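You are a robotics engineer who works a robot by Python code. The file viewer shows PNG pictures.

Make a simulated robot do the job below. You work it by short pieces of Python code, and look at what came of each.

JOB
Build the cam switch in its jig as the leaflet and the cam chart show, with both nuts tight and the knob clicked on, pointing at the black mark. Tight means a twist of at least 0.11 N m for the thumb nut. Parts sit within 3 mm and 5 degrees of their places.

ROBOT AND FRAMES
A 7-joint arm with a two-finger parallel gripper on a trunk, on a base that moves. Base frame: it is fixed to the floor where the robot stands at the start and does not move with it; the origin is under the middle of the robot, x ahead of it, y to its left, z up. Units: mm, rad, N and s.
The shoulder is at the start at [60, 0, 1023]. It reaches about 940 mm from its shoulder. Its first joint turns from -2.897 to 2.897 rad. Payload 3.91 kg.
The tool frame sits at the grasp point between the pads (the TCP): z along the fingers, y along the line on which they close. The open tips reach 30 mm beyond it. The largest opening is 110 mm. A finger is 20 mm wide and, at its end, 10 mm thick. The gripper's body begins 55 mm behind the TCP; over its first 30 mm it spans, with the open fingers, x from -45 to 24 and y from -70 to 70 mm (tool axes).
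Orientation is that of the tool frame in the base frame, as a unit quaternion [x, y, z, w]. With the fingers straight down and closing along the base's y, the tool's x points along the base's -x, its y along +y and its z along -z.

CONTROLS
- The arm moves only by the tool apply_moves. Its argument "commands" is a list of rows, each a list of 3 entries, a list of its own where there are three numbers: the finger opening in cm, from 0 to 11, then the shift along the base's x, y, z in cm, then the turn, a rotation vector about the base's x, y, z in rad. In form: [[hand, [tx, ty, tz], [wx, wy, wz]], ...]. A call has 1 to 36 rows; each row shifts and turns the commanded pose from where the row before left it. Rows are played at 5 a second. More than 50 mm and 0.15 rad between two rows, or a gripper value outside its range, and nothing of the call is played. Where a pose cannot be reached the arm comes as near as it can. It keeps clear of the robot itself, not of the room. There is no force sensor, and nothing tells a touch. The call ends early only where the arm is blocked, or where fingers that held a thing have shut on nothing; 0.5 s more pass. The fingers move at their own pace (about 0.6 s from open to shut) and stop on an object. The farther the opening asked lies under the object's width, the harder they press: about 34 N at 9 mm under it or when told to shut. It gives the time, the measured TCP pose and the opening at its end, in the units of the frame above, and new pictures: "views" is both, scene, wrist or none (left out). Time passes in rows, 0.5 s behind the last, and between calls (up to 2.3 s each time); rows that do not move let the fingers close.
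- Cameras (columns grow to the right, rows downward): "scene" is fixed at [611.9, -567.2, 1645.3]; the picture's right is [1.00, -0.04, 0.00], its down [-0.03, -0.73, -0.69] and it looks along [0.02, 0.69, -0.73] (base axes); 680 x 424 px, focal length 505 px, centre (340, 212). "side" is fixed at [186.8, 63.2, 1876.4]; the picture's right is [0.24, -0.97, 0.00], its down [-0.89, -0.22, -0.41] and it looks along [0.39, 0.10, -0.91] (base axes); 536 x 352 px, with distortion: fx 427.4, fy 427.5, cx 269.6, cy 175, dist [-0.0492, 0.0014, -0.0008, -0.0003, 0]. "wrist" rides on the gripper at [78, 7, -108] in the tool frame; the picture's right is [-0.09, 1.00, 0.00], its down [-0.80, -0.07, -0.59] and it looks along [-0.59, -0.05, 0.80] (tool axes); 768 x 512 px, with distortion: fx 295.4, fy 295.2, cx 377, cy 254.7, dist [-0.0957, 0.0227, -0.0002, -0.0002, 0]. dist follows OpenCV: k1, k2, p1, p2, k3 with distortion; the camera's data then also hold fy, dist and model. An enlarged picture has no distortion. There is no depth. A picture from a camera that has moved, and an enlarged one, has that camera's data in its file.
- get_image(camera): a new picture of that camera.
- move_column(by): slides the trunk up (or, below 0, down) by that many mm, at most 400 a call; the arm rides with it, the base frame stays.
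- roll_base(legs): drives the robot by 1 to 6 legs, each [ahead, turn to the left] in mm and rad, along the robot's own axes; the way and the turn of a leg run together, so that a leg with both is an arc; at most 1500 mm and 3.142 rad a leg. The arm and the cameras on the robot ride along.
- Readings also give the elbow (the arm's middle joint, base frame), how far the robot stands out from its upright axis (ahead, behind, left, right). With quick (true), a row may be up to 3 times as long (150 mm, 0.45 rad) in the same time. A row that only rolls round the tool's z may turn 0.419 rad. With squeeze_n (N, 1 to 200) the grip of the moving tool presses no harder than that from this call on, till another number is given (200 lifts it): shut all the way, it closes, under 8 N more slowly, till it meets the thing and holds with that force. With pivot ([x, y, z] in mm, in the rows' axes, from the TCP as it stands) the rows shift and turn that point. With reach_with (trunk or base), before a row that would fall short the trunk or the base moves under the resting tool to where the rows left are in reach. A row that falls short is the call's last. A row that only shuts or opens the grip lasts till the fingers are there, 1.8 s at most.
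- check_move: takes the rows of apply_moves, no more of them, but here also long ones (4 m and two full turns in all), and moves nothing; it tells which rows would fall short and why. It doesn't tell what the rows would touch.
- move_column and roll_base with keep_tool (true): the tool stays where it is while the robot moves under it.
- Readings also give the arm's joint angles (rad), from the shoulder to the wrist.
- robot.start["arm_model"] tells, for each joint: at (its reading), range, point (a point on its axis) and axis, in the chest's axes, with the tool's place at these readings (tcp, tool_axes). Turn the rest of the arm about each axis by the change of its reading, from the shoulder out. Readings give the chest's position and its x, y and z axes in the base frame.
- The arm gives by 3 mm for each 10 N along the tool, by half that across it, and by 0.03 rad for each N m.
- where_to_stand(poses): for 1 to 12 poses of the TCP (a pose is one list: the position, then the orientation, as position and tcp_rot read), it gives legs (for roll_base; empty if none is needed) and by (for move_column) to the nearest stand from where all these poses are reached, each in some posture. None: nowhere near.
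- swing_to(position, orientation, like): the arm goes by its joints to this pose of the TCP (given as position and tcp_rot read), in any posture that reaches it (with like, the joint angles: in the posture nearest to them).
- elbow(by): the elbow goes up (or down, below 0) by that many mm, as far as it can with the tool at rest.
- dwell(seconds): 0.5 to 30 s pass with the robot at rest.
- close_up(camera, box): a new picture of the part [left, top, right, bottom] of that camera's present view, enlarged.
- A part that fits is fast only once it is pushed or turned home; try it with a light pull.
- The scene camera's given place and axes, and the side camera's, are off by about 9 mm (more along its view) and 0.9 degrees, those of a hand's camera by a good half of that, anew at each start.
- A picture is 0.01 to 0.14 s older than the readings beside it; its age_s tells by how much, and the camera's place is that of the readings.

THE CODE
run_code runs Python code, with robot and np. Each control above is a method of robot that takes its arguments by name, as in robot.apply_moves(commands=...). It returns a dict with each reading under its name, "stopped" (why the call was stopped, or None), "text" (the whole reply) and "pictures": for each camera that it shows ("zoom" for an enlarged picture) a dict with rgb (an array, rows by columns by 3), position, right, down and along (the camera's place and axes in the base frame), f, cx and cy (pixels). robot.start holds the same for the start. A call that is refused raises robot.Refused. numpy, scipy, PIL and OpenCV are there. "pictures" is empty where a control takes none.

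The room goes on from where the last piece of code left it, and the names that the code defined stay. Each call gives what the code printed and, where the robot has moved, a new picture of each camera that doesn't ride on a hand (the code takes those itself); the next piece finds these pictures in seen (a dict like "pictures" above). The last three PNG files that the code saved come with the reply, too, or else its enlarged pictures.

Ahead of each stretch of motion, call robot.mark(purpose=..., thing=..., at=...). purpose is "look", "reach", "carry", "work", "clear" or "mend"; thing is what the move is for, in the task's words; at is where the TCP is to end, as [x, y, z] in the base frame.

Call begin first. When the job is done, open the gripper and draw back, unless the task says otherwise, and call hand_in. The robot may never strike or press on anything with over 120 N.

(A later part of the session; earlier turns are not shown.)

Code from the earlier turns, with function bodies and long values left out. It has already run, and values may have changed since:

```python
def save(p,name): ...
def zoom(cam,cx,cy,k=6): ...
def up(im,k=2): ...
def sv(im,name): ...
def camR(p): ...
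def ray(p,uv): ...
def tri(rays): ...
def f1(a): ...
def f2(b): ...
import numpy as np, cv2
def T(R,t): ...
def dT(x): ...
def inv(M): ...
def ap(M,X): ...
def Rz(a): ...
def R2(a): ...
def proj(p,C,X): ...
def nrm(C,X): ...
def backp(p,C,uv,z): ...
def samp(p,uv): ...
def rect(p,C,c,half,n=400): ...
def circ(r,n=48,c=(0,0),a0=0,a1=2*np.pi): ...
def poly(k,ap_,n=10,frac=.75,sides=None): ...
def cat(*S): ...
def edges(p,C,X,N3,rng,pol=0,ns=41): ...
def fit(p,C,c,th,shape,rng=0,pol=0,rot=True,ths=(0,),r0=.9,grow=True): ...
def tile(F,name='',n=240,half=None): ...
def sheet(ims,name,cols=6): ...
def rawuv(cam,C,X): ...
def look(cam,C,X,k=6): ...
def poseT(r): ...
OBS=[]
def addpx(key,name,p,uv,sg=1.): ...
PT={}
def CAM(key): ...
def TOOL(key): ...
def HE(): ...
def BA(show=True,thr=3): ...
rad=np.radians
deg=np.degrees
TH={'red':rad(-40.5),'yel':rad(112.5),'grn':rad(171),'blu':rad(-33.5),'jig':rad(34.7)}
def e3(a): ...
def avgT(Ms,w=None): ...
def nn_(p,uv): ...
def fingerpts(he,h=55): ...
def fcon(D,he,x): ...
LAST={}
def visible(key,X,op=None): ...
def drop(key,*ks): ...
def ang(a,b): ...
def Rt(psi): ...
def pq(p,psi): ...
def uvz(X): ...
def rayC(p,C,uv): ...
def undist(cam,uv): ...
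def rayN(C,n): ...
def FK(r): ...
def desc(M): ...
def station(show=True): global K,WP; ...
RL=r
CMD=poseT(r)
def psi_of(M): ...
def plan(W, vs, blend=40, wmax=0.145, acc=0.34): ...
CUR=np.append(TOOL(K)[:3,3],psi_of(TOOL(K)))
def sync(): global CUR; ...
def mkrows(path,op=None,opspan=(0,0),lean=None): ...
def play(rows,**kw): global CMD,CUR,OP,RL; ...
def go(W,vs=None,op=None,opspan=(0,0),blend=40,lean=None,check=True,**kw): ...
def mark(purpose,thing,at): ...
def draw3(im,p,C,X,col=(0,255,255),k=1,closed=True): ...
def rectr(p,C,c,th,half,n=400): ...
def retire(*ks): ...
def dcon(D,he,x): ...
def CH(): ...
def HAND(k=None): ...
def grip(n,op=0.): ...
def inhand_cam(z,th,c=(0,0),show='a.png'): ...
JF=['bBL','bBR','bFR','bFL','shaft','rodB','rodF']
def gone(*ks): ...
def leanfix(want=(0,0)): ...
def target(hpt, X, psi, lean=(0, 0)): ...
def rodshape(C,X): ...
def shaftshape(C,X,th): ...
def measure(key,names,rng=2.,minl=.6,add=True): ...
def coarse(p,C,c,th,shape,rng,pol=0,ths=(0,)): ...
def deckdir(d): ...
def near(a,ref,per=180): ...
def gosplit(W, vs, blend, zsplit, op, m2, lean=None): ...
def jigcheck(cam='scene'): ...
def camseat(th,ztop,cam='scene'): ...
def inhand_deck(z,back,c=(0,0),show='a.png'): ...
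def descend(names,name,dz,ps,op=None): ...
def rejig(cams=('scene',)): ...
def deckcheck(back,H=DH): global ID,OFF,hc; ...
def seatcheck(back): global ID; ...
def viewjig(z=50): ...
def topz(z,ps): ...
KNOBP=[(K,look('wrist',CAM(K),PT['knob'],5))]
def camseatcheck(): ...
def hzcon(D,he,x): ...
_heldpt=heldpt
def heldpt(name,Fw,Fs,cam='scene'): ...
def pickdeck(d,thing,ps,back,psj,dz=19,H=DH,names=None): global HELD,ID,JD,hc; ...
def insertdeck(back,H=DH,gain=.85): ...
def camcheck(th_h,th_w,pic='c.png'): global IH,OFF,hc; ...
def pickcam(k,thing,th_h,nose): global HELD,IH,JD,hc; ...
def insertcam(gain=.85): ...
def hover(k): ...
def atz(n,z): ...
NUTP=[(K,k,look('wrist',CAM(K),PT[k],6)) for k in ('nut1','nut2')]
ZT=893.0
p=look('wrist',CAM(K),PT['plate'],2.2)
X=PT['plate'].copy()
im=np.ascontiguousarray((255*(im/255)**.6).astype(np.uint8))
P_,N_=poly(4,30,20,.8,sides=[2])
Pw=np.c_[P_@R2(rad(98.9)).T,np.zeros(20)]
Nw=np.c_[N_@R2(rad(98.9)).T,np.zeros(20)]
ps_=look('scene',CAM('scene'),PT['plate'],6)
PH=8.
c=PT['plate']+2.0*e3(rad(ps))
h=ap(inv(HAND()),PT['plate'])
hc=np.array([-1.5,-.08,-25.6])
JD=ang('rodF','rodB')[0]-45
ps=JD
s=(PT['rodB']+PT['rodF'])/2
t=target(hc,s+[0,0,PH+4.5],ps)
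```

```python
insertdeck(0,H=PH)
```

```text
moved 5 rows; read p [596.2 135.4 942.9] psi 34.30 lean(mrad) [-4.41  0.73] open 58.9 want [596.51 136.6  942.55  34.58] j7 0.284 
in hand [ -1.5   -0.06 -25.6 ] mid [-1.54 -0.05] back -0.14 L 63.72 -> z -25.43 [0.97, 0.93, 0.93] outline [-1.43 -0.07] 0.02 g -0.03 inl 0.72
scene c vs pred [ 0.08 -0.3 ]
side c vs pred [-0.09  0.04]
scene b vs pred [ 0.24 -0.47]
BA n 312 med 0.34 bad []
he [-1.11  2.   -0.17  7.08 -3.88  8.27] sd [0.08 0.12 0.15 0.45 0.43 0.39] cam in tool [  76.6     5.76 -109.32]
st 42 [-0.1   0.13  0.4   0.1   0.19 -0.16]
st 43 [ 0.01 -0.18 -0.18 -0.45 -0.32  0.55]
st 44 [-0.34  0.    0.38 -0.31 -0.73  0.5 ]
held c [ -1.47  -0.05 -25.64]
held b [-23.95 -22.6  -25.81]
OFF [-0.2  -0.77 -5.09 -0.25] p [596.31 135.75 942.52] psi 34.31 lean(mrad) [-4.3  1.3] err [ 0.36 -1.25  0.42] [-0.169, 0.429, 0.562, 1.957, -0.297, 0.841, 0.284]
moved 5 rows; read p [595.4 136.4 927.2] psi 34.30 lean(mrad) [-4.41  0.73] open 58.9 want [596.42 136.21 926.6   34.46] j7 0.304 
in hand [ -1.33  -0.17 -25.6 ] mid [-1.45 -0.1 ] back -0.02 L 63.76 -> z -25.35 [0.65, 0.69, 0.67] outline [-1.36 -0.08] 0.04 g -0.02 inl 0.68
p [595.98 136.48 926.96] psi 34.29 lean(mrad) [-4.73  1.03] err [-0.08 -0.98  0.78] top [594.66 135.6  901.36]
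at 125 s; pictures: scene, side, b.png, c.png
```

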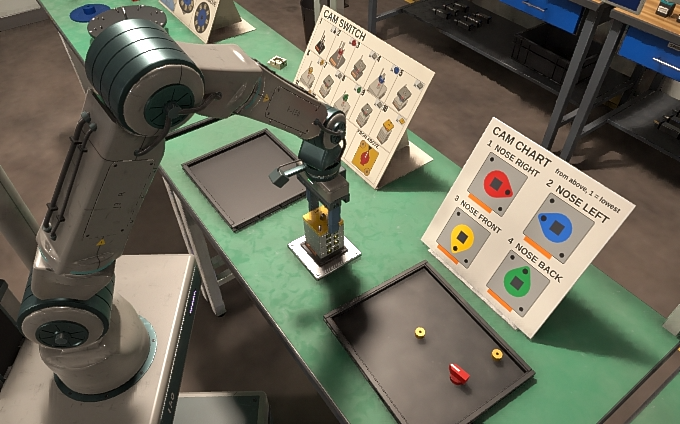

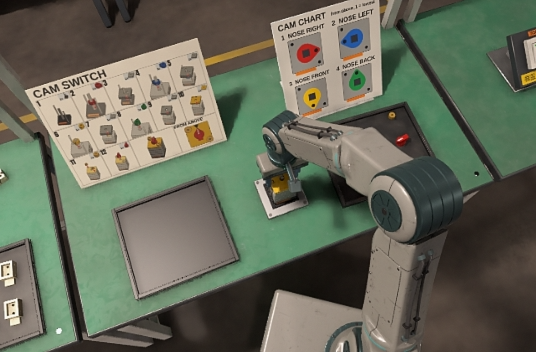

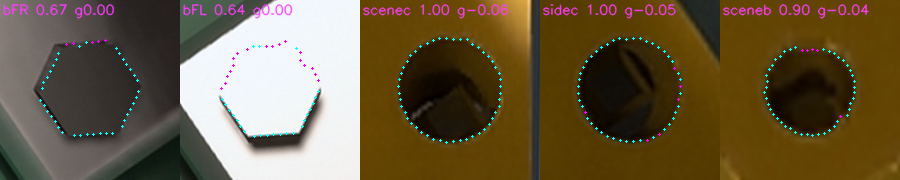

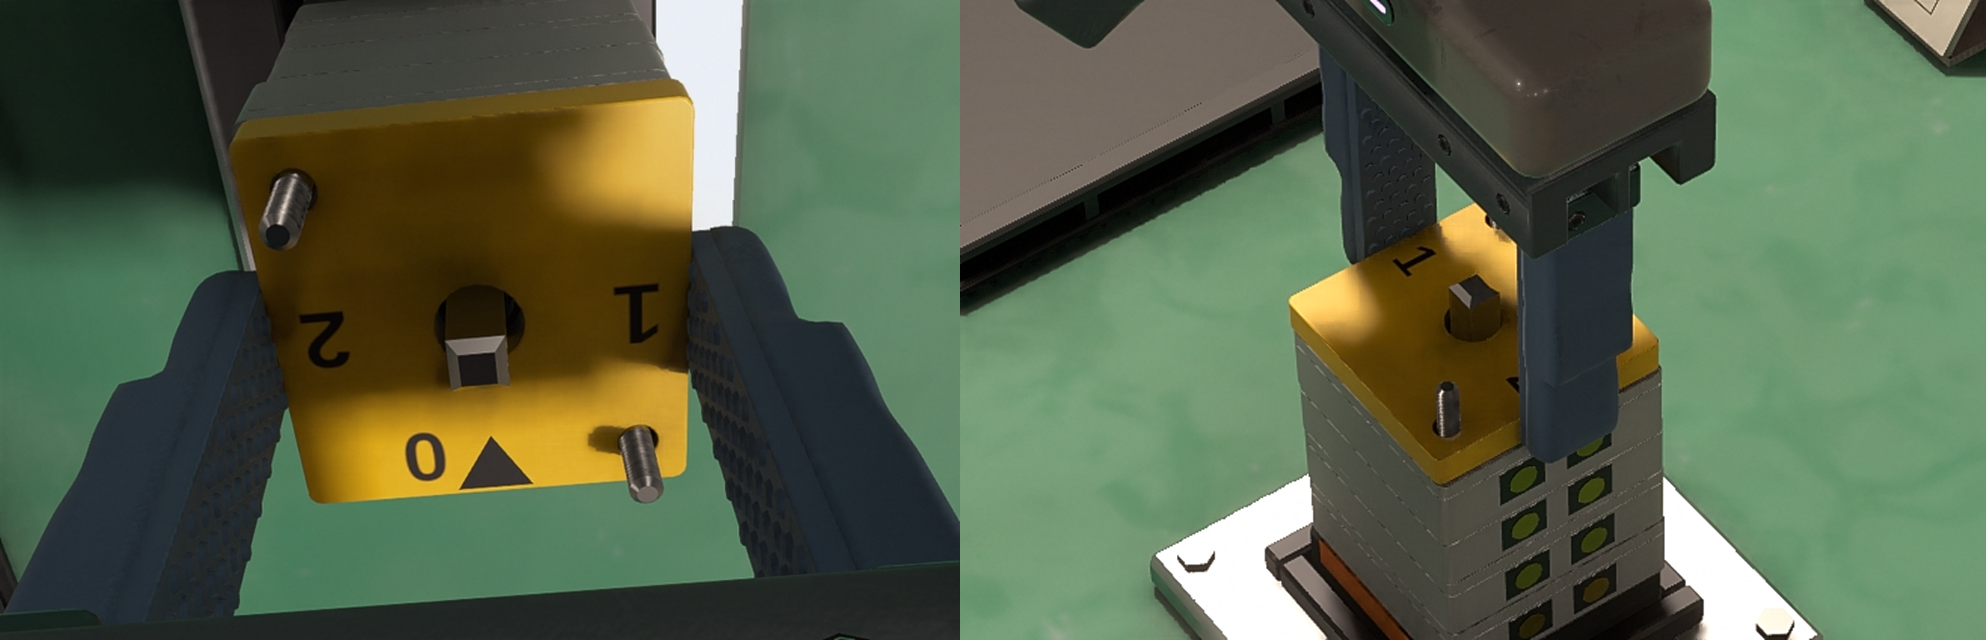

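```python
ims=[]
for k0,k,p in NUTP+[(c_,k,look(c_,CAM(c_),PT[k],6)) for c_ in ('scene',) for k in ('nut1','nut2')]:
    F=fit(p,CAM(k0),PT[k],0,poly(12,8.7,5),rng=.6,ths=rad(np.arange(-15,15,3)),r0=.5); print(k0,k,F['c']-PT[k],deg(F['th']),8.7+F['g'],F['inl']); ims.append(tile(F,k,450,22)); LAST[k0,k+'o']=F
sheet(ims,'a.png'); sv(np.hstack([NUTP[0][2]['rgb'],NUTP[1][2]['rgb']]),'b.png')
z1=zoom('scene',312,118,6); z2=zoom('side',105,158,6); sv(np.hstack([up(z1['rgb'],1.5),cv2.resize(up(z2['rgb'],1),(971,636),interpolation=cv2.INTER_CUBIC)]),'c.png')
```

```text
32 nut1 [0.04 0.01 0.  ] -9.152603001035253 8.744077487107205 0.8166666666666667
32 nut2 [0. 0. 0.] -5.4095169291817085 8.735685361341433 0.9166666666666666
scene nut1 [ 0.02 -0.06  0.  ] -8.90796061404916 8.790207720021536 1.0
scene nut2 [ 0.02 -0.08  0.  ] -5.541503692596413 8.777288580818777 1.0
at 125 s; pictures: a.png, b.png, c.png
```

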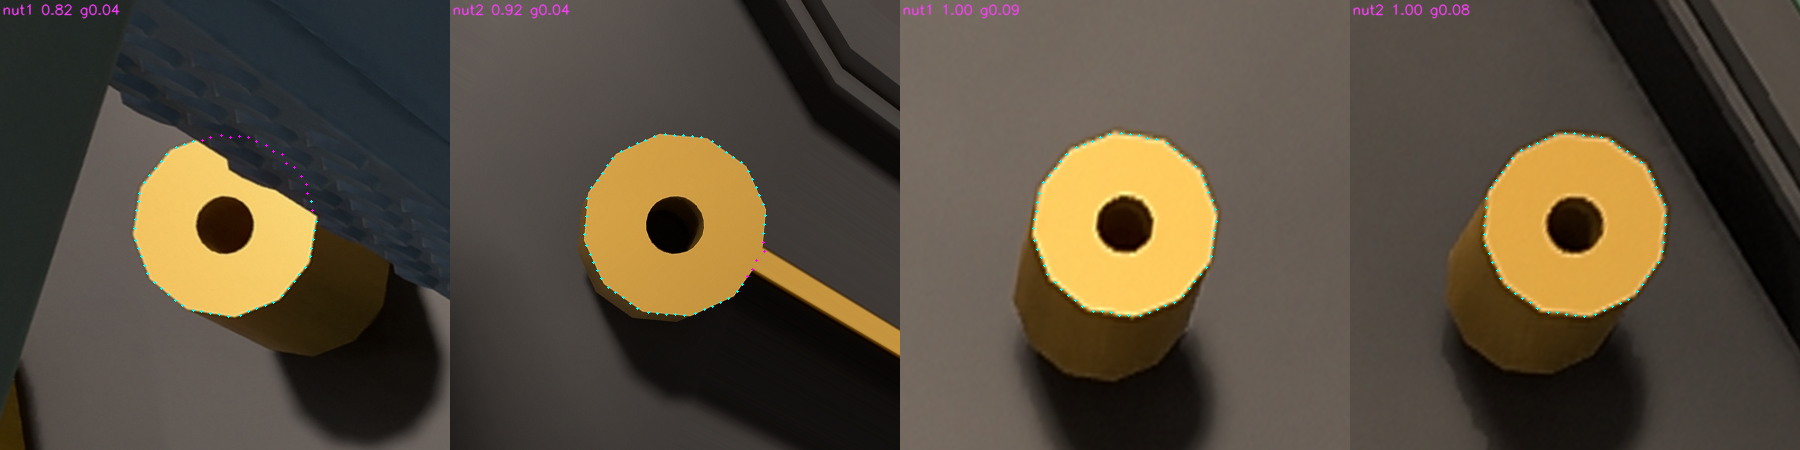

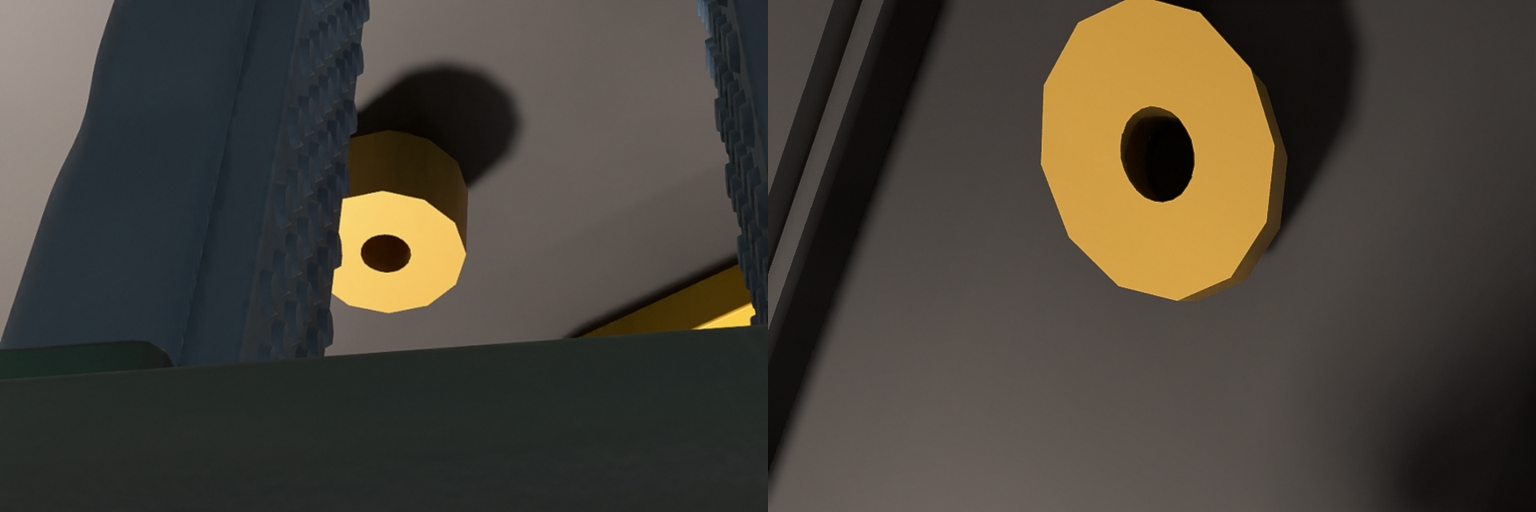

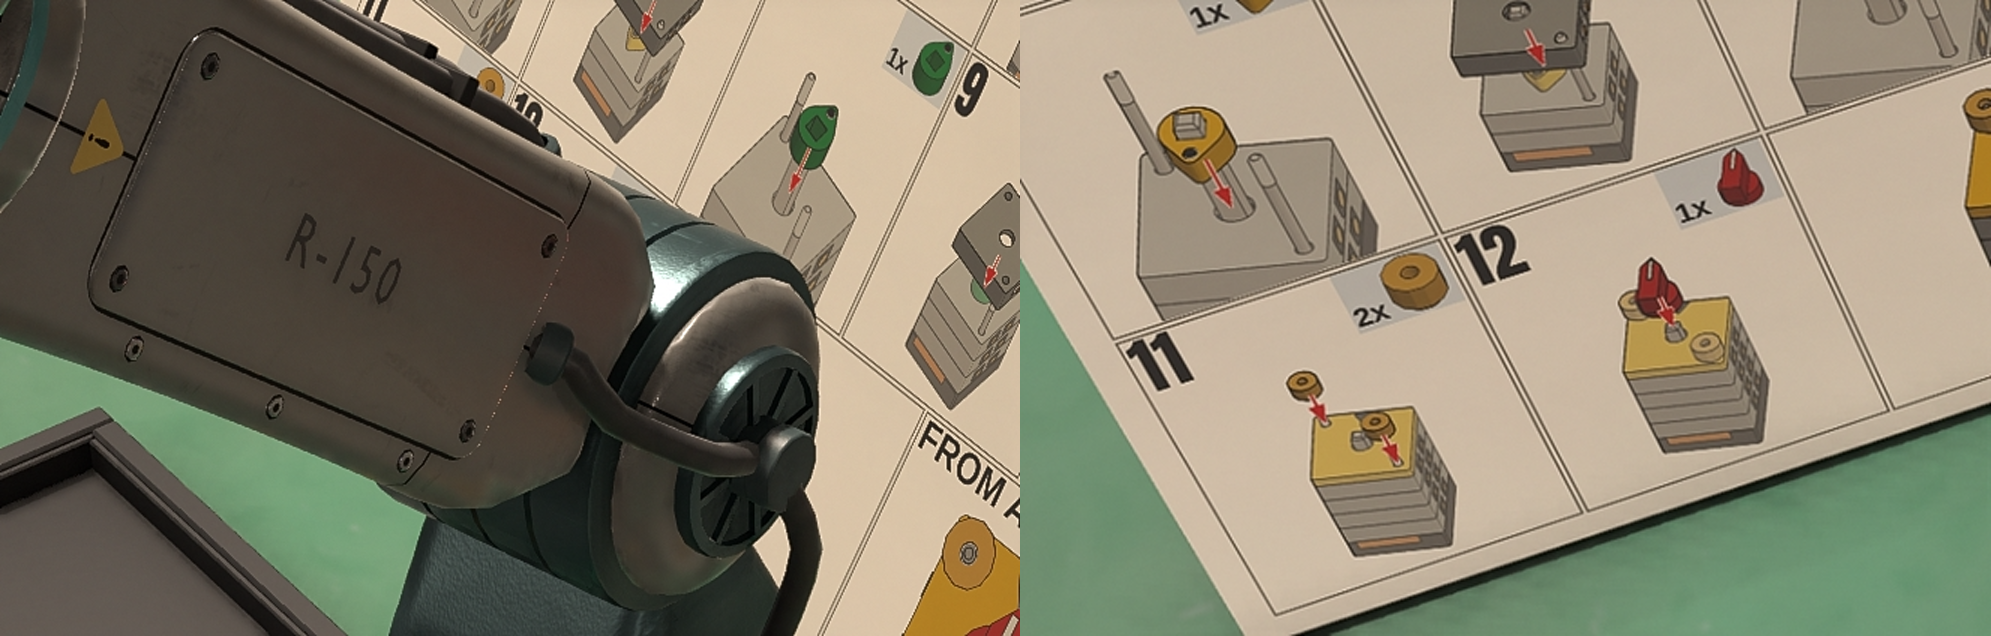

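```python
ZT=901.0; NH=15.1; TH['nut1']=rad(-9.1); TH['nut2']=rad(-5.45)
sync(); mark('clear','face plate',[CUR[0],CUR[1],965]); play([[7.0,[0,0,0],[0,0,0]]]); HELD=None
c=PT['nut1'].copy(); ps=170.9
gosplit([[CUR[0],CUR[1],955,CUR[3]],[CUR[0],CUR[1],995,CUR[3]+12],[c[0],c[1],950,ps-15],[c[0],c[1],c[2]+46,ps]],[25,30,45,30],[4,(30,60),(80,60)],965,3.0,('reach','first thumb nut',c+[0,0,23]))
pp=hover('nut1'); topz(901,pp)
```

```text
moved 1 rows; read p [595.7 136.6 927. ] psi 34.30 lean(mrad) [-6.32  0.14] open 69.9 want [595.98 136.48 926.96  34.29] j7 0.304 
moved 20 rows; read p [768.3 -76.5 860.7] psi 171.17 lean(mrad) [-2.15 -1.84] open 29.9 want [769.95 -75.91 862.13 170.9 ] j7 -2.292 
BA n 314 med 0.34 bad []
he [-1.12  1.99 -0.17  7.08 -3.86  8.28] sd [0.08 0.12 0.15 0.44 0.43 0.39] cam in tool [  76.6     5.76 -109.32]
st 44 [-0.35 -0.    0.37 -0.29 -0.75  0.49]
st 45 [ 0.13  0.26  0.08 -0.48  0.15  0.27]
st 46 [ 0.06  0.07  0.03 -0.04  0.04  0.  ]
p [768.97 -76.14 860.64] psi 171.14 lean(mrad) [-2.68 -0.57] [ -1.04  -0.42 -44.5 ] [0.485, 0.904, 0.887, 1.67, -0.82, 0.984, -2.292]
jig scene {'shaft': ([-0.03, -0.04], 0.88), 'rodB': ([-0.02, 0.01], 0.85), 'rodF': ([0.01, -0.14], 0.81)}
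jig side {'shaft': ([-0.07, 0.08], 0.94), 'rodB': ([0.08, 0.12], 0.65), 'rodF': ([0.01, 0.02], 0.65)}
scene top outline [0.01 0.04 0.  ] 34.33 0.08 0.81
side top outline [-0.07  0.12  0.  ] 34.33 0.11 0.99
tri (array([595.21, 135.75, 900.89]), [0.01702384551723769, 0.017023845516972065])
at 130 s; pictures: scene, side, a.png, b.png, c.png
```

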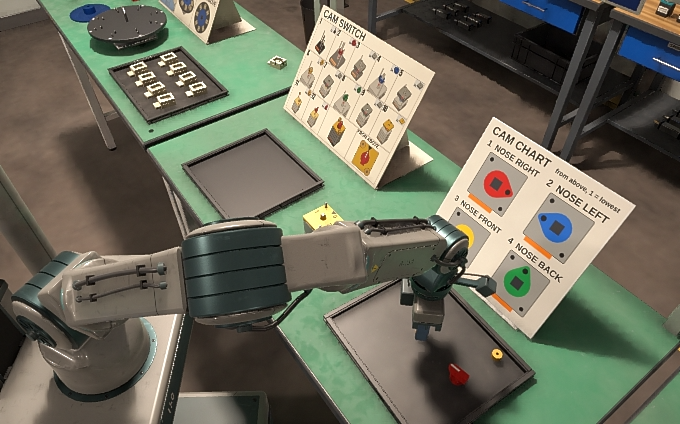

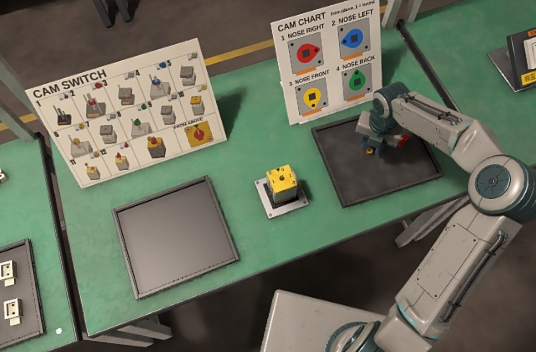

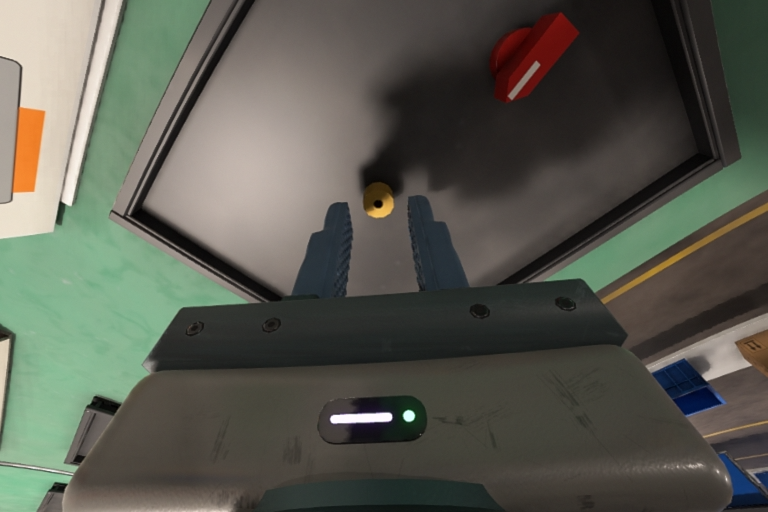

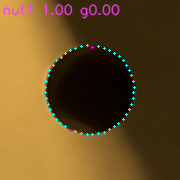

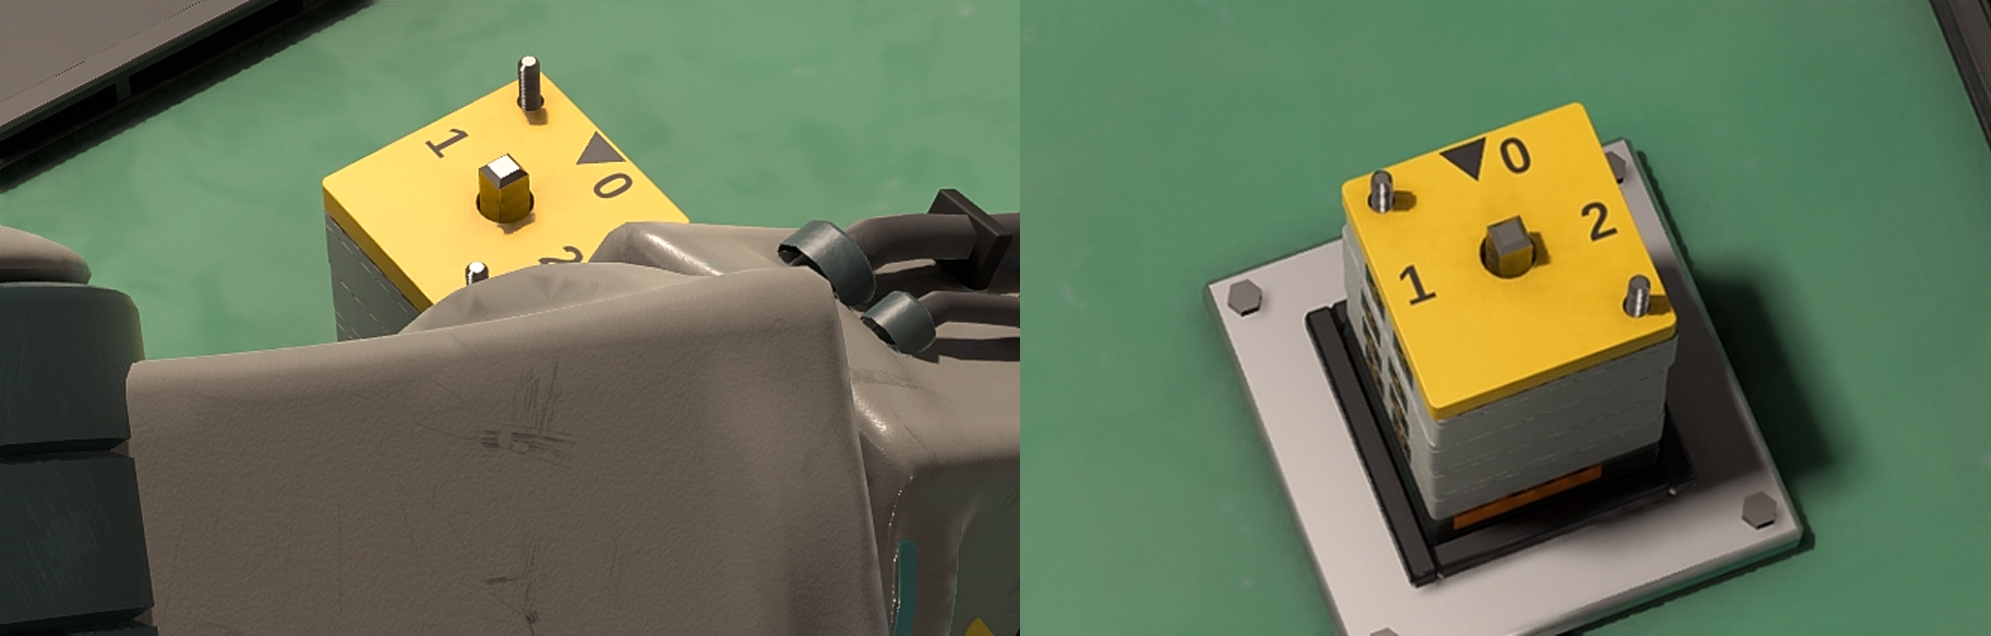

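```python
ZT=900.9; KNOBP.append((K,look('wrist',CAM(K),PT['knob']-[0,0,8],5))); rejig(('scene','side'))
def inhand_nut(z,c=(0,0),show='a.png',rng=2.5):
    C=CH(); X=np.array([c[0],c[1],z],float); p=look('wrist',C,X,6)
    O=fit(p,C,X,0,poly(12,8.74,6),rng=rng,ths=rad(np.arange(-15,15,2.5)),r0=.4)
    F=fit(p,C,O['c'],0,circ(2.8),rng=.5,pol=0,rot=False,r0=.3)
    print('in hand',F['c'],'inl %.2f'%F['inl'],'outline',O['c'][:2],'th %.2f g %.3f inl %.2f'%(deg(O['th']),O['g'],O['inl']))
    if show: sv(np.hstack([p['rgb'],tile(O,'',512,15)]),show)
    F['O']=O; F['th']=O['th']; return F
h=descend(['nut1'],'nut1',22,170.9)
grip(20); gone('nut1'); IN=inhand_nut(h[2])
```

```text
jig moved {'shaft': [-0.04, 0.04, -0.04], 'rodB': [-0.0, 0.06, -0.03], 'rodF': [0.0, -0.05, -0.07]} dir 34.44
moved 4 rows; read p [771.  -77.3 838.6] psi 171.05 lean(mrad) [-1.99  0.16] open 29.9 want [769.94 -75.91 838.12 170.9 ] j7 -2.276 
BA n 321 med 0.34 bad []
he [-1.11  1.99 -0.16  7.09 -3.89  8.29] sd [0.08 0.12 0.15 0.44 0.43 0.39] cam in tool [  76.6     5.76 -109.31]
st 45 [ 0.13  0.26  0.08 -0.48  0.15  0.27]
st 46 [ 0.06  0.07  0.03 -0.05  0.04  0.  ]
st 47 [ 0.02 -0.12  0.01  0.04  0.01  0.  ]
p [770.73 -76.31 838.71] psi 171.03 lean(mrad) [-2.85  0.95] [  0.77  -0.25 -22.59]
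moved 1 rows; read p [771.2 -77.2 838.2] psi 171.05 lean(mrad) [-1.99  0.16] open 16.1 want [769.94 -75.91 838.12 170.9 ] j7 -2.276 
in hand [  1.21  -0.15 -22.59] inl 1.00 outline [ 1.23 -0.15] th -7.40 g 0.029 inl 0.86
at 132 s; pictures: scene, side, b.png, a.png
```

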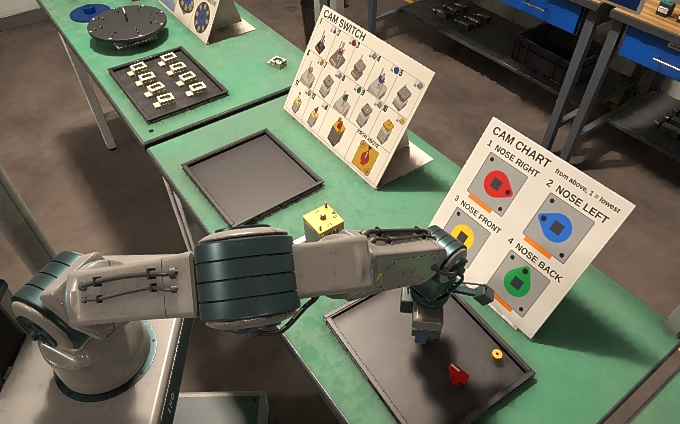

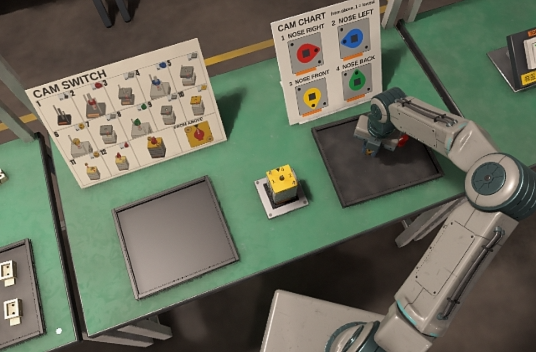

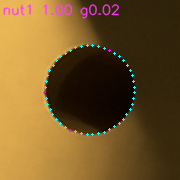

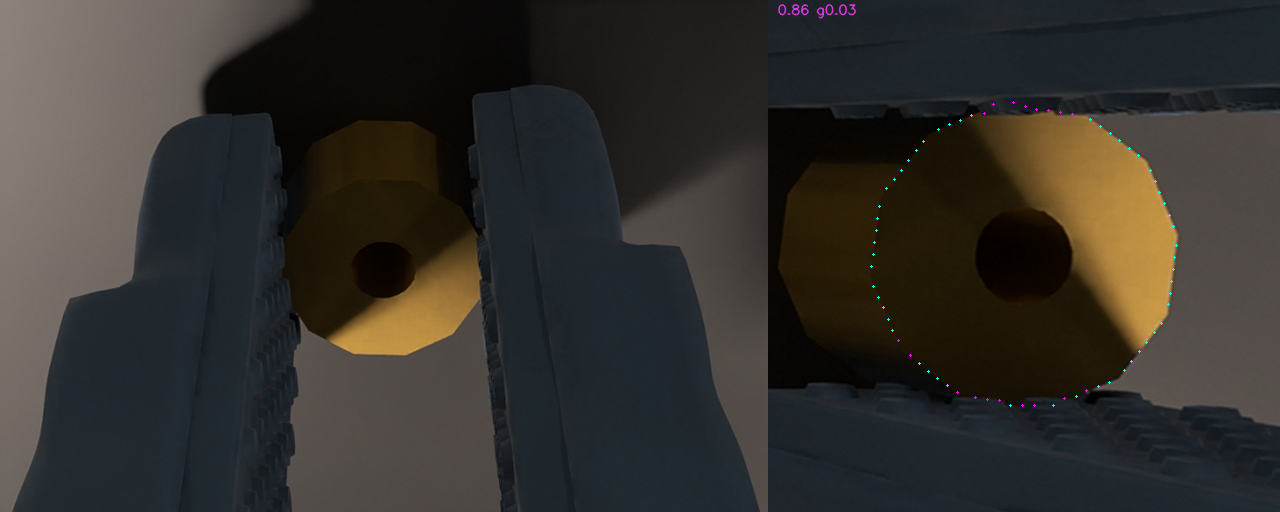

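```python
hc=IN['c'].copy(); HELD=(9,hc[2],hc[2]-10)
def nutcheck(rod,jf=JF,pic='c.png',free=False):
    global IN,OFF
    station(False); IN=inhand_nut(hc[2],c=hc[:2],show=None)
    ims=measure(K,[k for k in jf if k!=rod],2); BA(False)
    X=ap(HAND(),IN['c']); n=None
    for cam in ('side','scene'):
        p=look(cam,CAM(cam),X,6); F=fit(p,CAM(cam),X,0,circ(2.8),rng=1.5,rot=False,pol=1,r0=.5)
        ok=F['inl']>.85 and IN['inl']>.7 and abs(F['g'])<.15; ims.append(tile(F,cam,180))
        if ok:
            print(cam,'vs pred',F['c']-X)
            if n is None: n=(_heldpt if free else heldpt)('c',IN,F,cam)
            else: OBS.append((cam,n,F['n'],.35/3000))
    BA(); X=ap(HAND(),IN['c'])
    if n: print('held',ap(inv(HAND()),PT[n]),PT[n])
    OFF=np.append(X-PT[rod]-[0,0,NH],0)
    print('OFF',OFF,'top z %.2f'%X[2],desc(TOOL(K)),'err',TOOL(K)[:3,3]-CMD[:3,3],'dpsi %.2f'%near(psi_of(TOOL(K))-psi_of(CMD),0,360),RL['joint angles'])
    sheet(ims+[tile(IN['O'],'',180)],'b.png',9); sv(np.hstack([IN['p']['rgb'],up(p['rgb'][84:340,170:510],2)]),pic)
sync(); ps=226; t=target(hc,PT['rodF']+[0,0,NH+4.5],ps); mark('carry','first thumb nut',t-[0,0,12,0])
go([[CUR[0],CUR[1],CUR[2]+15,CUR[3]],[CUR[0],CUR[1],t[2]+30,CUR[3]+.2*(ps-CUR[3])],t+[0,0,30,0],t],[20,40,45,10],blend=[5,(70,70),(60,20)],lean=leanfix())
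nutcheck('rodF')
```

```text
moved 14 rows; read p [590.5 106.2 957.4] psi -134.35 lean(mrad) [7.37 3.1 ] open 16.2 want [590.31 105.14 956.15 226.  ] j7 -2.672 
in hand [  1.21  -0.13 -22.59] inl 1.00 outline [ 1.2  -0.13] th -7.23 g 0.026 inl 0.83
BA n 325 med 0.33 bad []
he [-1.12  2.   -0.16  7.14 -3.84  8.32] sd [0.08 0.12 0.15 0.44 0.42 0.38] cam in tool [  76.59    5.75 -109.32]
st 46 [ 0.06  0.07  0.03 -0.04  0.04  0.  ]
st 47 [ 0.03 -0.12  0.01  0.04  0.01  0.  ]
st 48 [-0.16  0.08  0.27 -0.92  0.15  0.94]
OFF [0.08 0.94 4.85 0.  ] top z 933.93 p [590.24 106.04 956.53] psi -134.46 lean(mrad) [5.62 2.03] err [-0.34 -0.7   0.25] dpsi -0.38 [0.386, 0.674, 1.283, 2.023, -0.768, 1.042, -2.672]
at 135 s; pictures: scene, side, b.png, c.png
```

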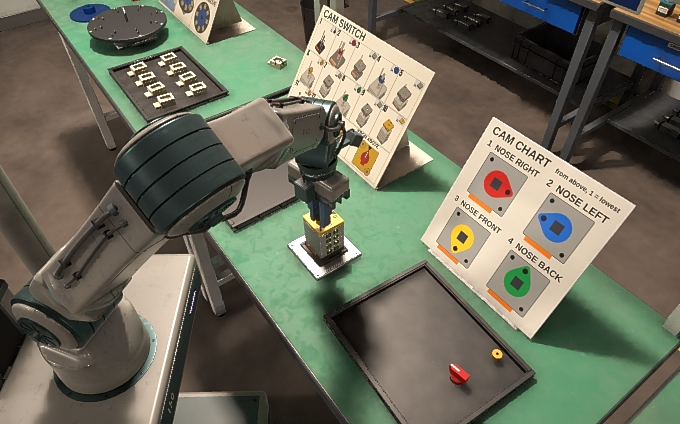

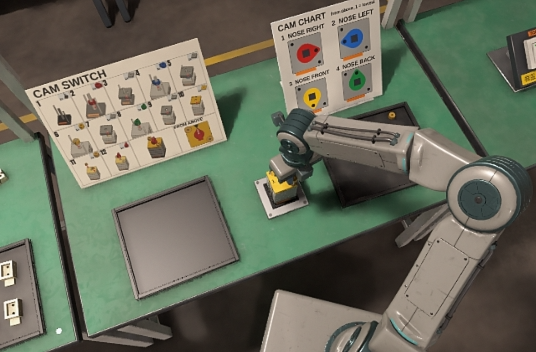

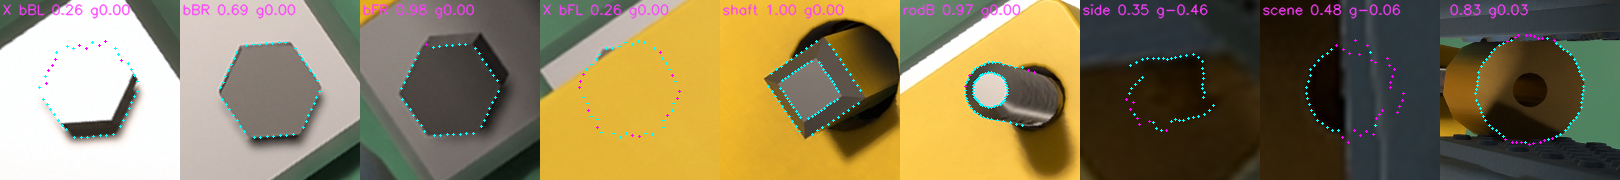

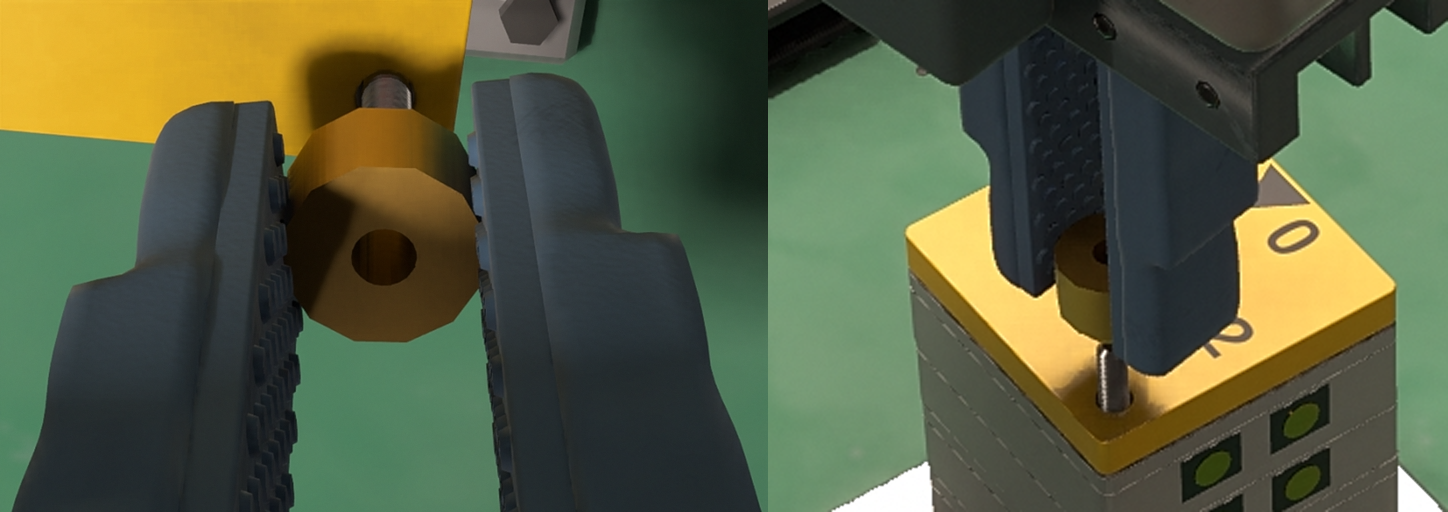

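```python
sync(); t=CUR+[-OFF[0]*.85,-OFF[1]*.85,-(OFF[2]-1.2),0]
go([t,t-[0,0,5.2,0]],[2.5,3],blend=.5,lean=np.array(leanfix())*.6); nutcheck('rodF')
```

```text
moved 6 rows; read p [589.3 104.5 949. ] psi -134.35 lean(mrad) [7.37 3.1 ] open 16.2 want [590.18 105.24 947.68 225.54] j7 -2.662 
in hand [  1.23  -0.13 -22.59] inl 1.00 outline [ 1.22 -0.13] th -7.13 g 0.022 inl 0.85
BA n 329 med 0.33 bad []
he [-1.13  2.01 -0.17  7.15 -3.81  8.37] sd [0.08 0.12 0.15 0.43 0.41 0.38] cam in tool [  76.59    5.75 -109.33]
st 47 [ 0.02 -0.12  0.01  0.04  0.01  0.  ]
st 48 [-0.19  0.09  0.27 -0.72  0.33  0.93]
st 49 [ 0.19  0.24  0.06 -1.3  -0.49  1.33]
OFF [-0.59 -0.23 -2.93  0.  ] top z 926.17 p [589.58 104.88 948.77] psi -134.45 lean(mrad) [6.   1.67] err [-0.94 -1.06  1.34] dpsi -0.37 [0.379, 0.681, 1.269, 2.035, -0.782, 1.025, -2.662]
at 136 s; pictures: scene, side, b.png, c.png
```

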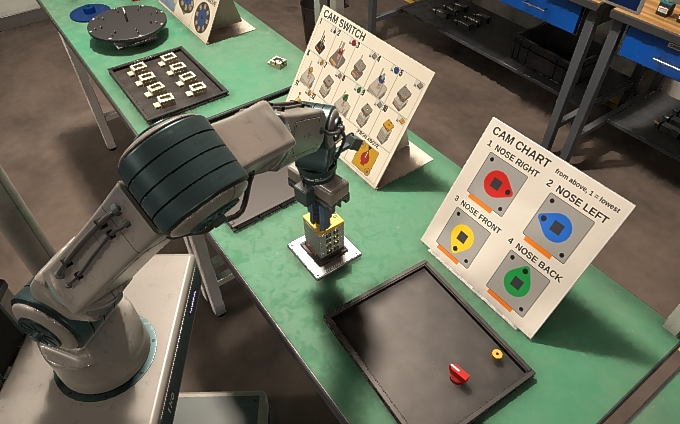

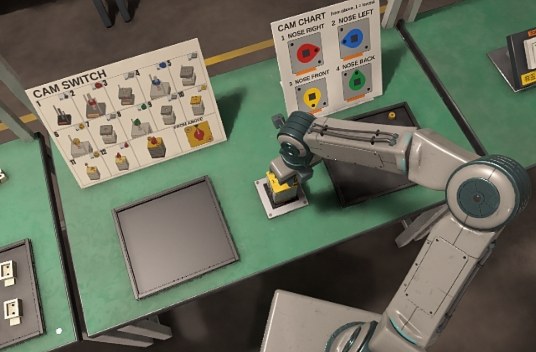

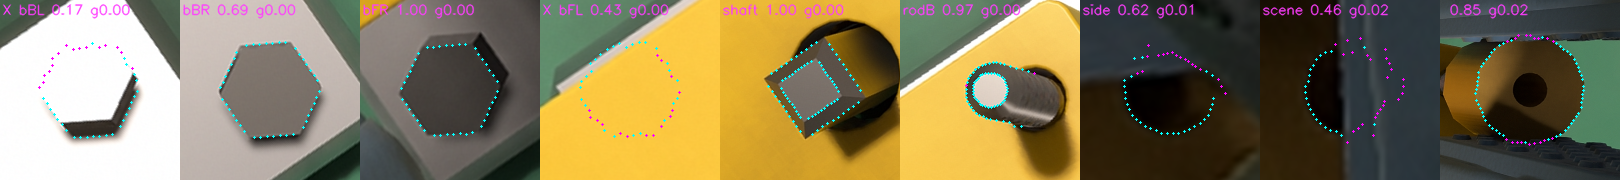

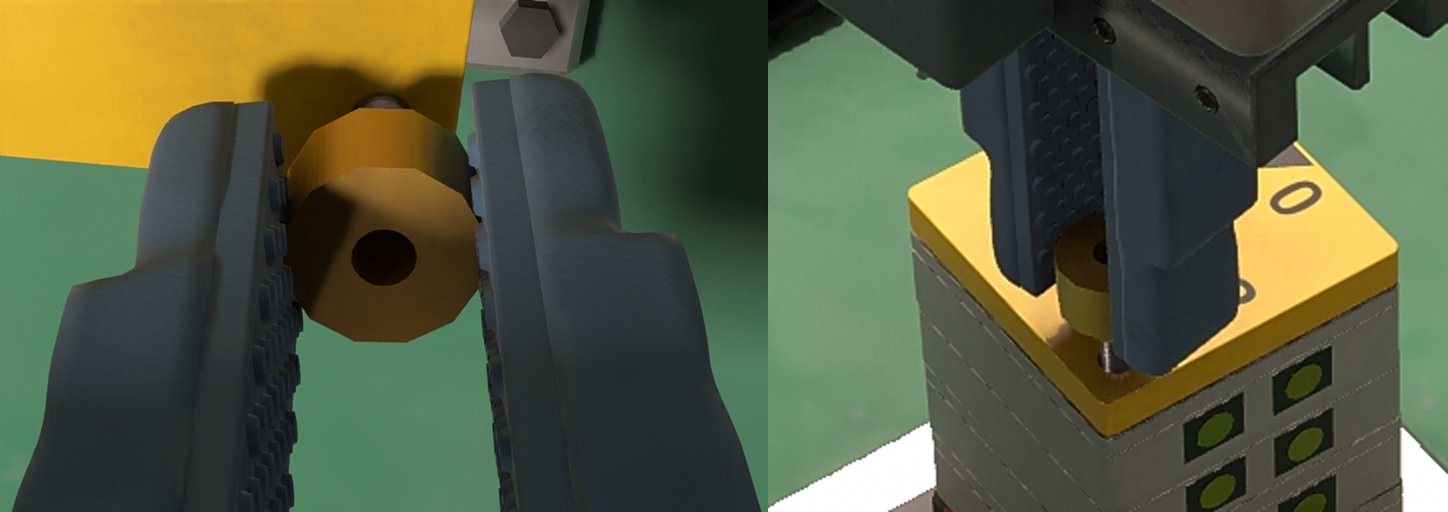

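```python
sync(); go([CUR+[.3,.1,-3,0]],[2]); nutcheck('rodF')
```

```text
moved 4 rows; read p [590.5 106.1 945.2] psi -134.35 lean(mrad) [6.3  0.48] open 16.2 want [589.88 104.98 945.77 225.55] j7 -2.66 
in hand [  1.23  -0.13 -22.59] inl 1.00 outline [ 1.22 -0.13] th -7.21 g 0.023 inl 0.85
BA n 333 med 0.33 bad []
he [-1.12  2.02 -0.16  7.18 -3.81  8.4 ] sd [0.07 0.12 0.15 0.42 0.41 0.38] cam in tool [  76.57    5.75 -109.33]
st 48 [-0.15  0.06  0.28 -0.75  0.19  0.94]
st 49 [ 0.24  0.22  0.07 -1.34 -0.64  1.34]
st 50 [-0.46  0.59 -0.17 -0.75  0.49  1.04]
OFF [ 0.15 -0.6  -7.06  0.  ] top z 922.02 p [590.32 104.54 944.62] psi -134.43 lean(mrad) [5.6  1.55] err [-0.5  -1.5   0.19] dpsi -0.35 [0.374, 0.688, 1.258, 2.037, -0.791, 1.018, -2.66]
at 137 s; pictures: scene, side, b.png, c.png
```

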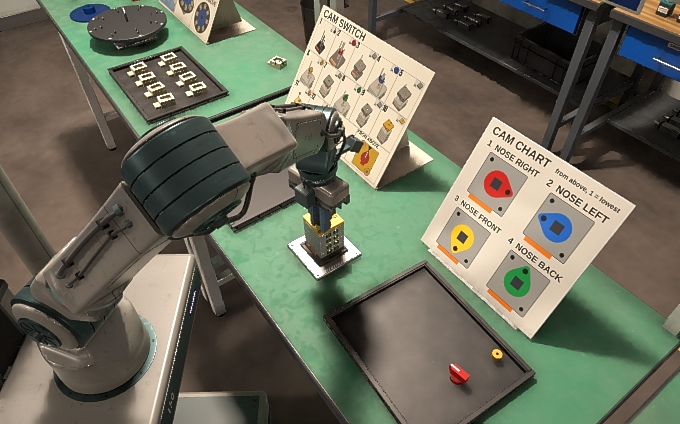

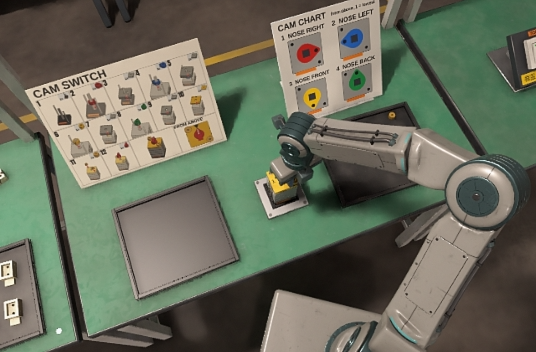

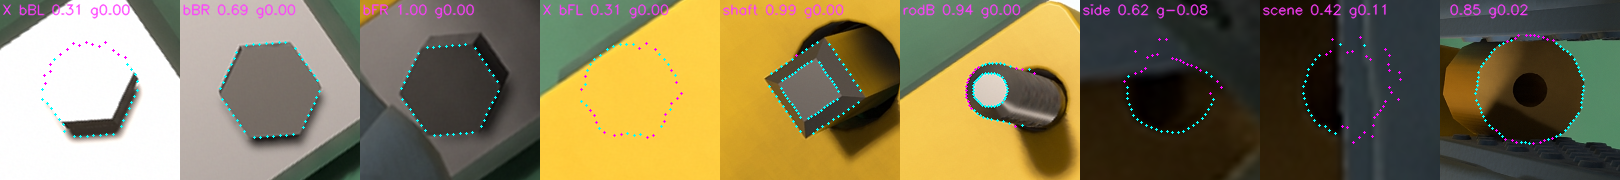

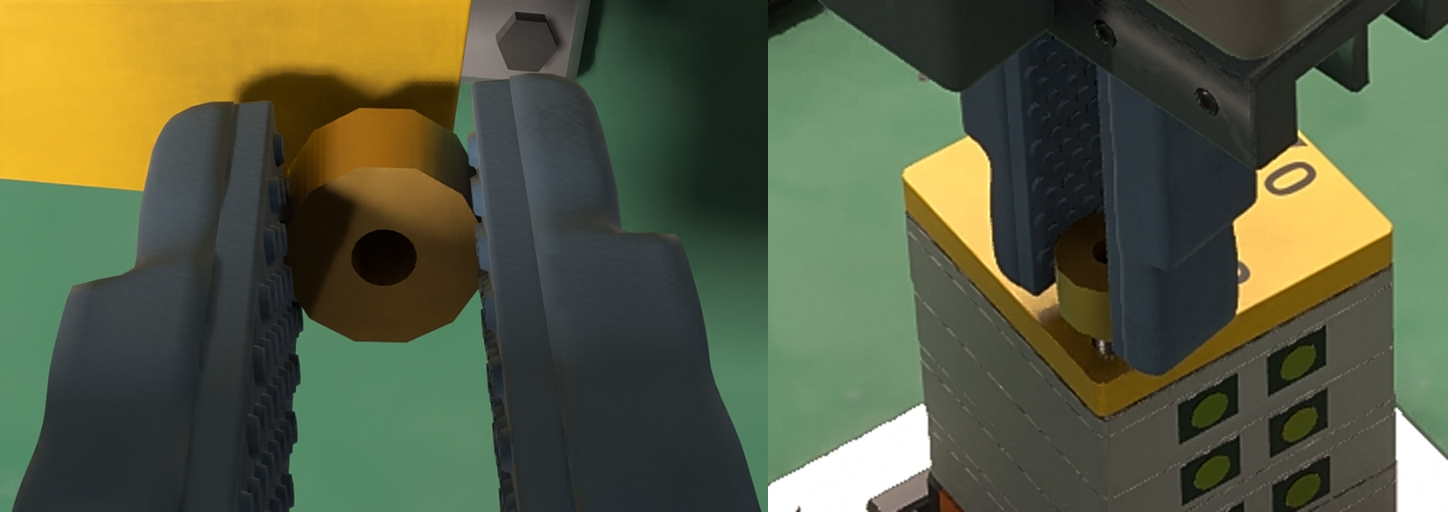

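```python
sync(); go([CUR+[-.05,.35,-4.5,0]],[2.5]); nutcheck('rodF')
```

```text
moved 4 rows; read p [590.4 104.8 941.1] psi -134.35 lean(mrad) [6.3  0.48] open 16.2 want [590.27 104.89 940.12 225.57] j7 -2.653 
in hand [  1.18  -0.12 -22.59] inl 1.00 outline [ 1.17 -0.13] th -7.26 g 0.052 inl 0.83
BA n 337 med 0.34 bad []
he [-1.12  2.02 -0.17  7.18 -3.82  8.39] sd [0.07 0.12 0.14 0.42 0.41 0.38] cam in tool [  76.57    5.75 -109.33]
st 49 [ 0.23  0.23  0.08 -1.34 -0.59  1.31]
st 50 [-0.47  0.61 -0.16 -0.74  0.54  1.01]
st 51 [-0.04 -0.38  0.14  0.38 -0.25  1.07]
OFF [ -0.34  -0.24 -10.82   0.  ] top z 918.27 p [589.79 104.86 940.87] psi -134.43 lean(mrad) [5.58 1.54] err [-0.98 -1.53  0.94] dpsi -0.34 [0.367, 0.691, 1.25, 2.04, -0.798, 1.011, -2.653]
at 138 s; pictures: scene, side, b.png, c.png
```

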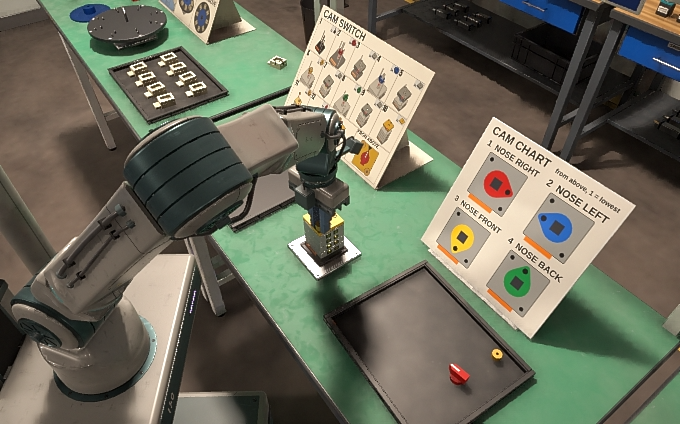

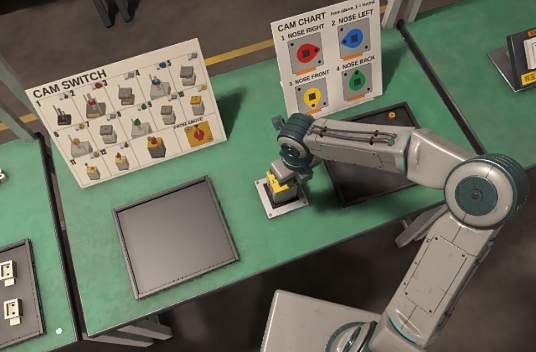

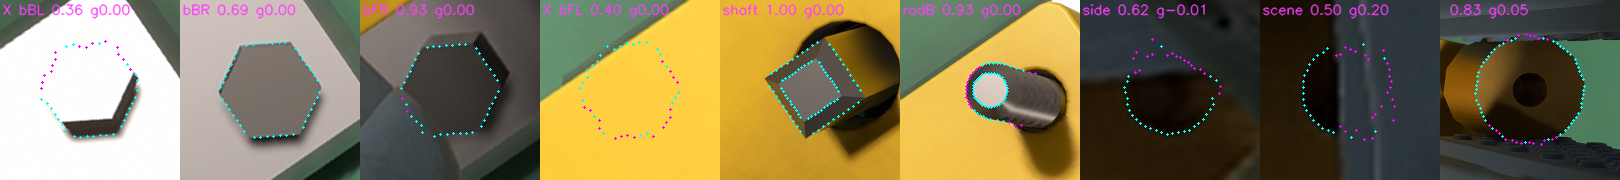

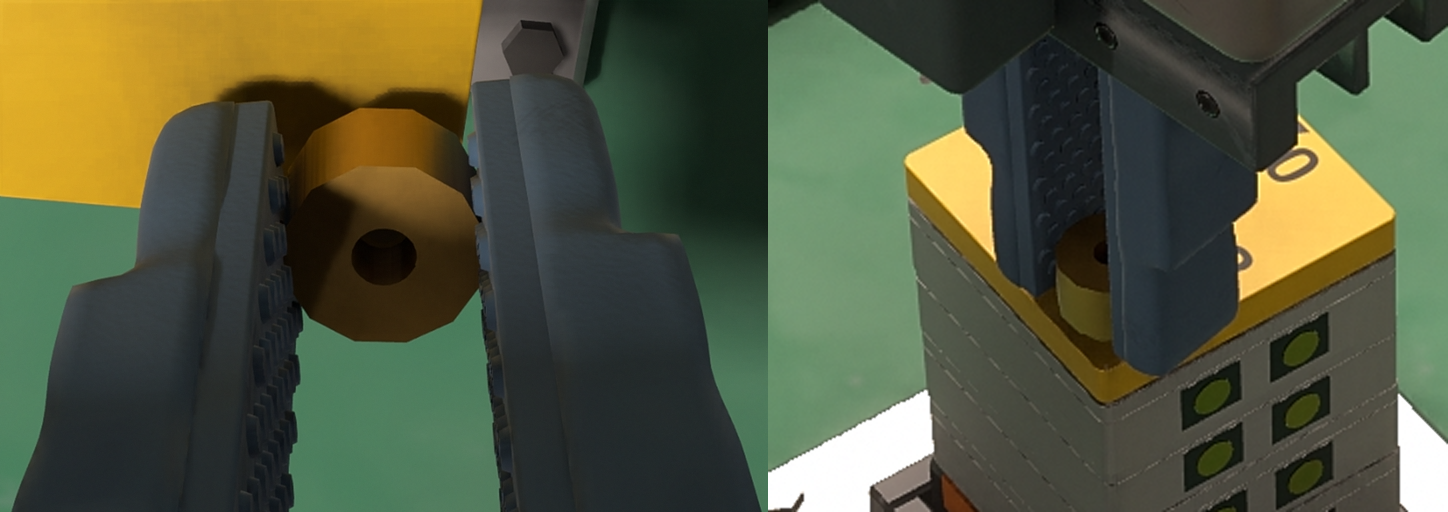

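```python
def screwrows(dpsi,dz0=0.,pitch=.8,h=None,dxy=(0,0),w=0.147):
    h=hc if h is None else h
    path=plan([[0,0,0,CUR[3]],[0,0,0,CUR[3]+dpsi]],[10],wmax=w,acc=.5); ps=path[:,3]; a=np.abs(ps-ps[0])
    P=np.array([-Rz(rad(x))@np.array([h[0],h[1],0]) for x in ps]); k=np.clip(a/min(25,abs(dpsi)),0,1)
    P[:,2]=-dz0*k-pitch*a/360; P[:,:2]+=k[:,None]*np.array(dxy)
    return mkrows(np.c_[P,ps])
sync(); mark('work','first thumb nut',CUR-[0,0,2,0])
rows=screwrows(-128,1.5,dxy=(-.3,-.5)); print(robot.check_move(commands=rows)['text']); play(rows); nutcheck('rodF',free=True)
```

```text
every row is in reach
moved 17 rows; read p [588.9 103.7 941.8] psi 97.86 lean(mrad) [ 3.21 -5.45] open 16.2 want [588.54 102.38 939.08  97.57] j7 -0.796 
in hand [  1.19  -0.13 -22.59] inl 1.00 outline [ 1.21 -0.14] th -7.31 g 0.054 inl 0.89
scene vs pred [ 0.07 -0.11  0.  ]
BA n 341 med 0.34 bad []
he [-1.13  2.02 -0.17  7.19 -3.79  8.36] sd [0.07 0.12 0.14 0.42 0.4  0.38] cam in tool [  76.58    5.74 -109.34]
st 50 [-0.48  0.6  -0.17 -0.73  0.54  1.11]
st 51 [-0.05 -0.38  0.12  0.39 -0.24  1.17]
st 52 [ 0.23 -0.2   0.26  0.17  0.18 -2.82]
held [  1.35  -0.15 -22.87] [589.34 104.85 918.01]
OFF [  0.01   0.31 -10.81   0.  ] top z 918.29 p [589.33 103.6  940.89] psi 98.07 lean(mrad) [ 2.63 -4.72] err [-0.19 -0.31  2.75] dpsi 0.15 [0.017, 0.414, 0.716, 2.042, -0.377, 0.819, -0.796]
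at 142 s; pictures: scene, side, b.png, c.png
```

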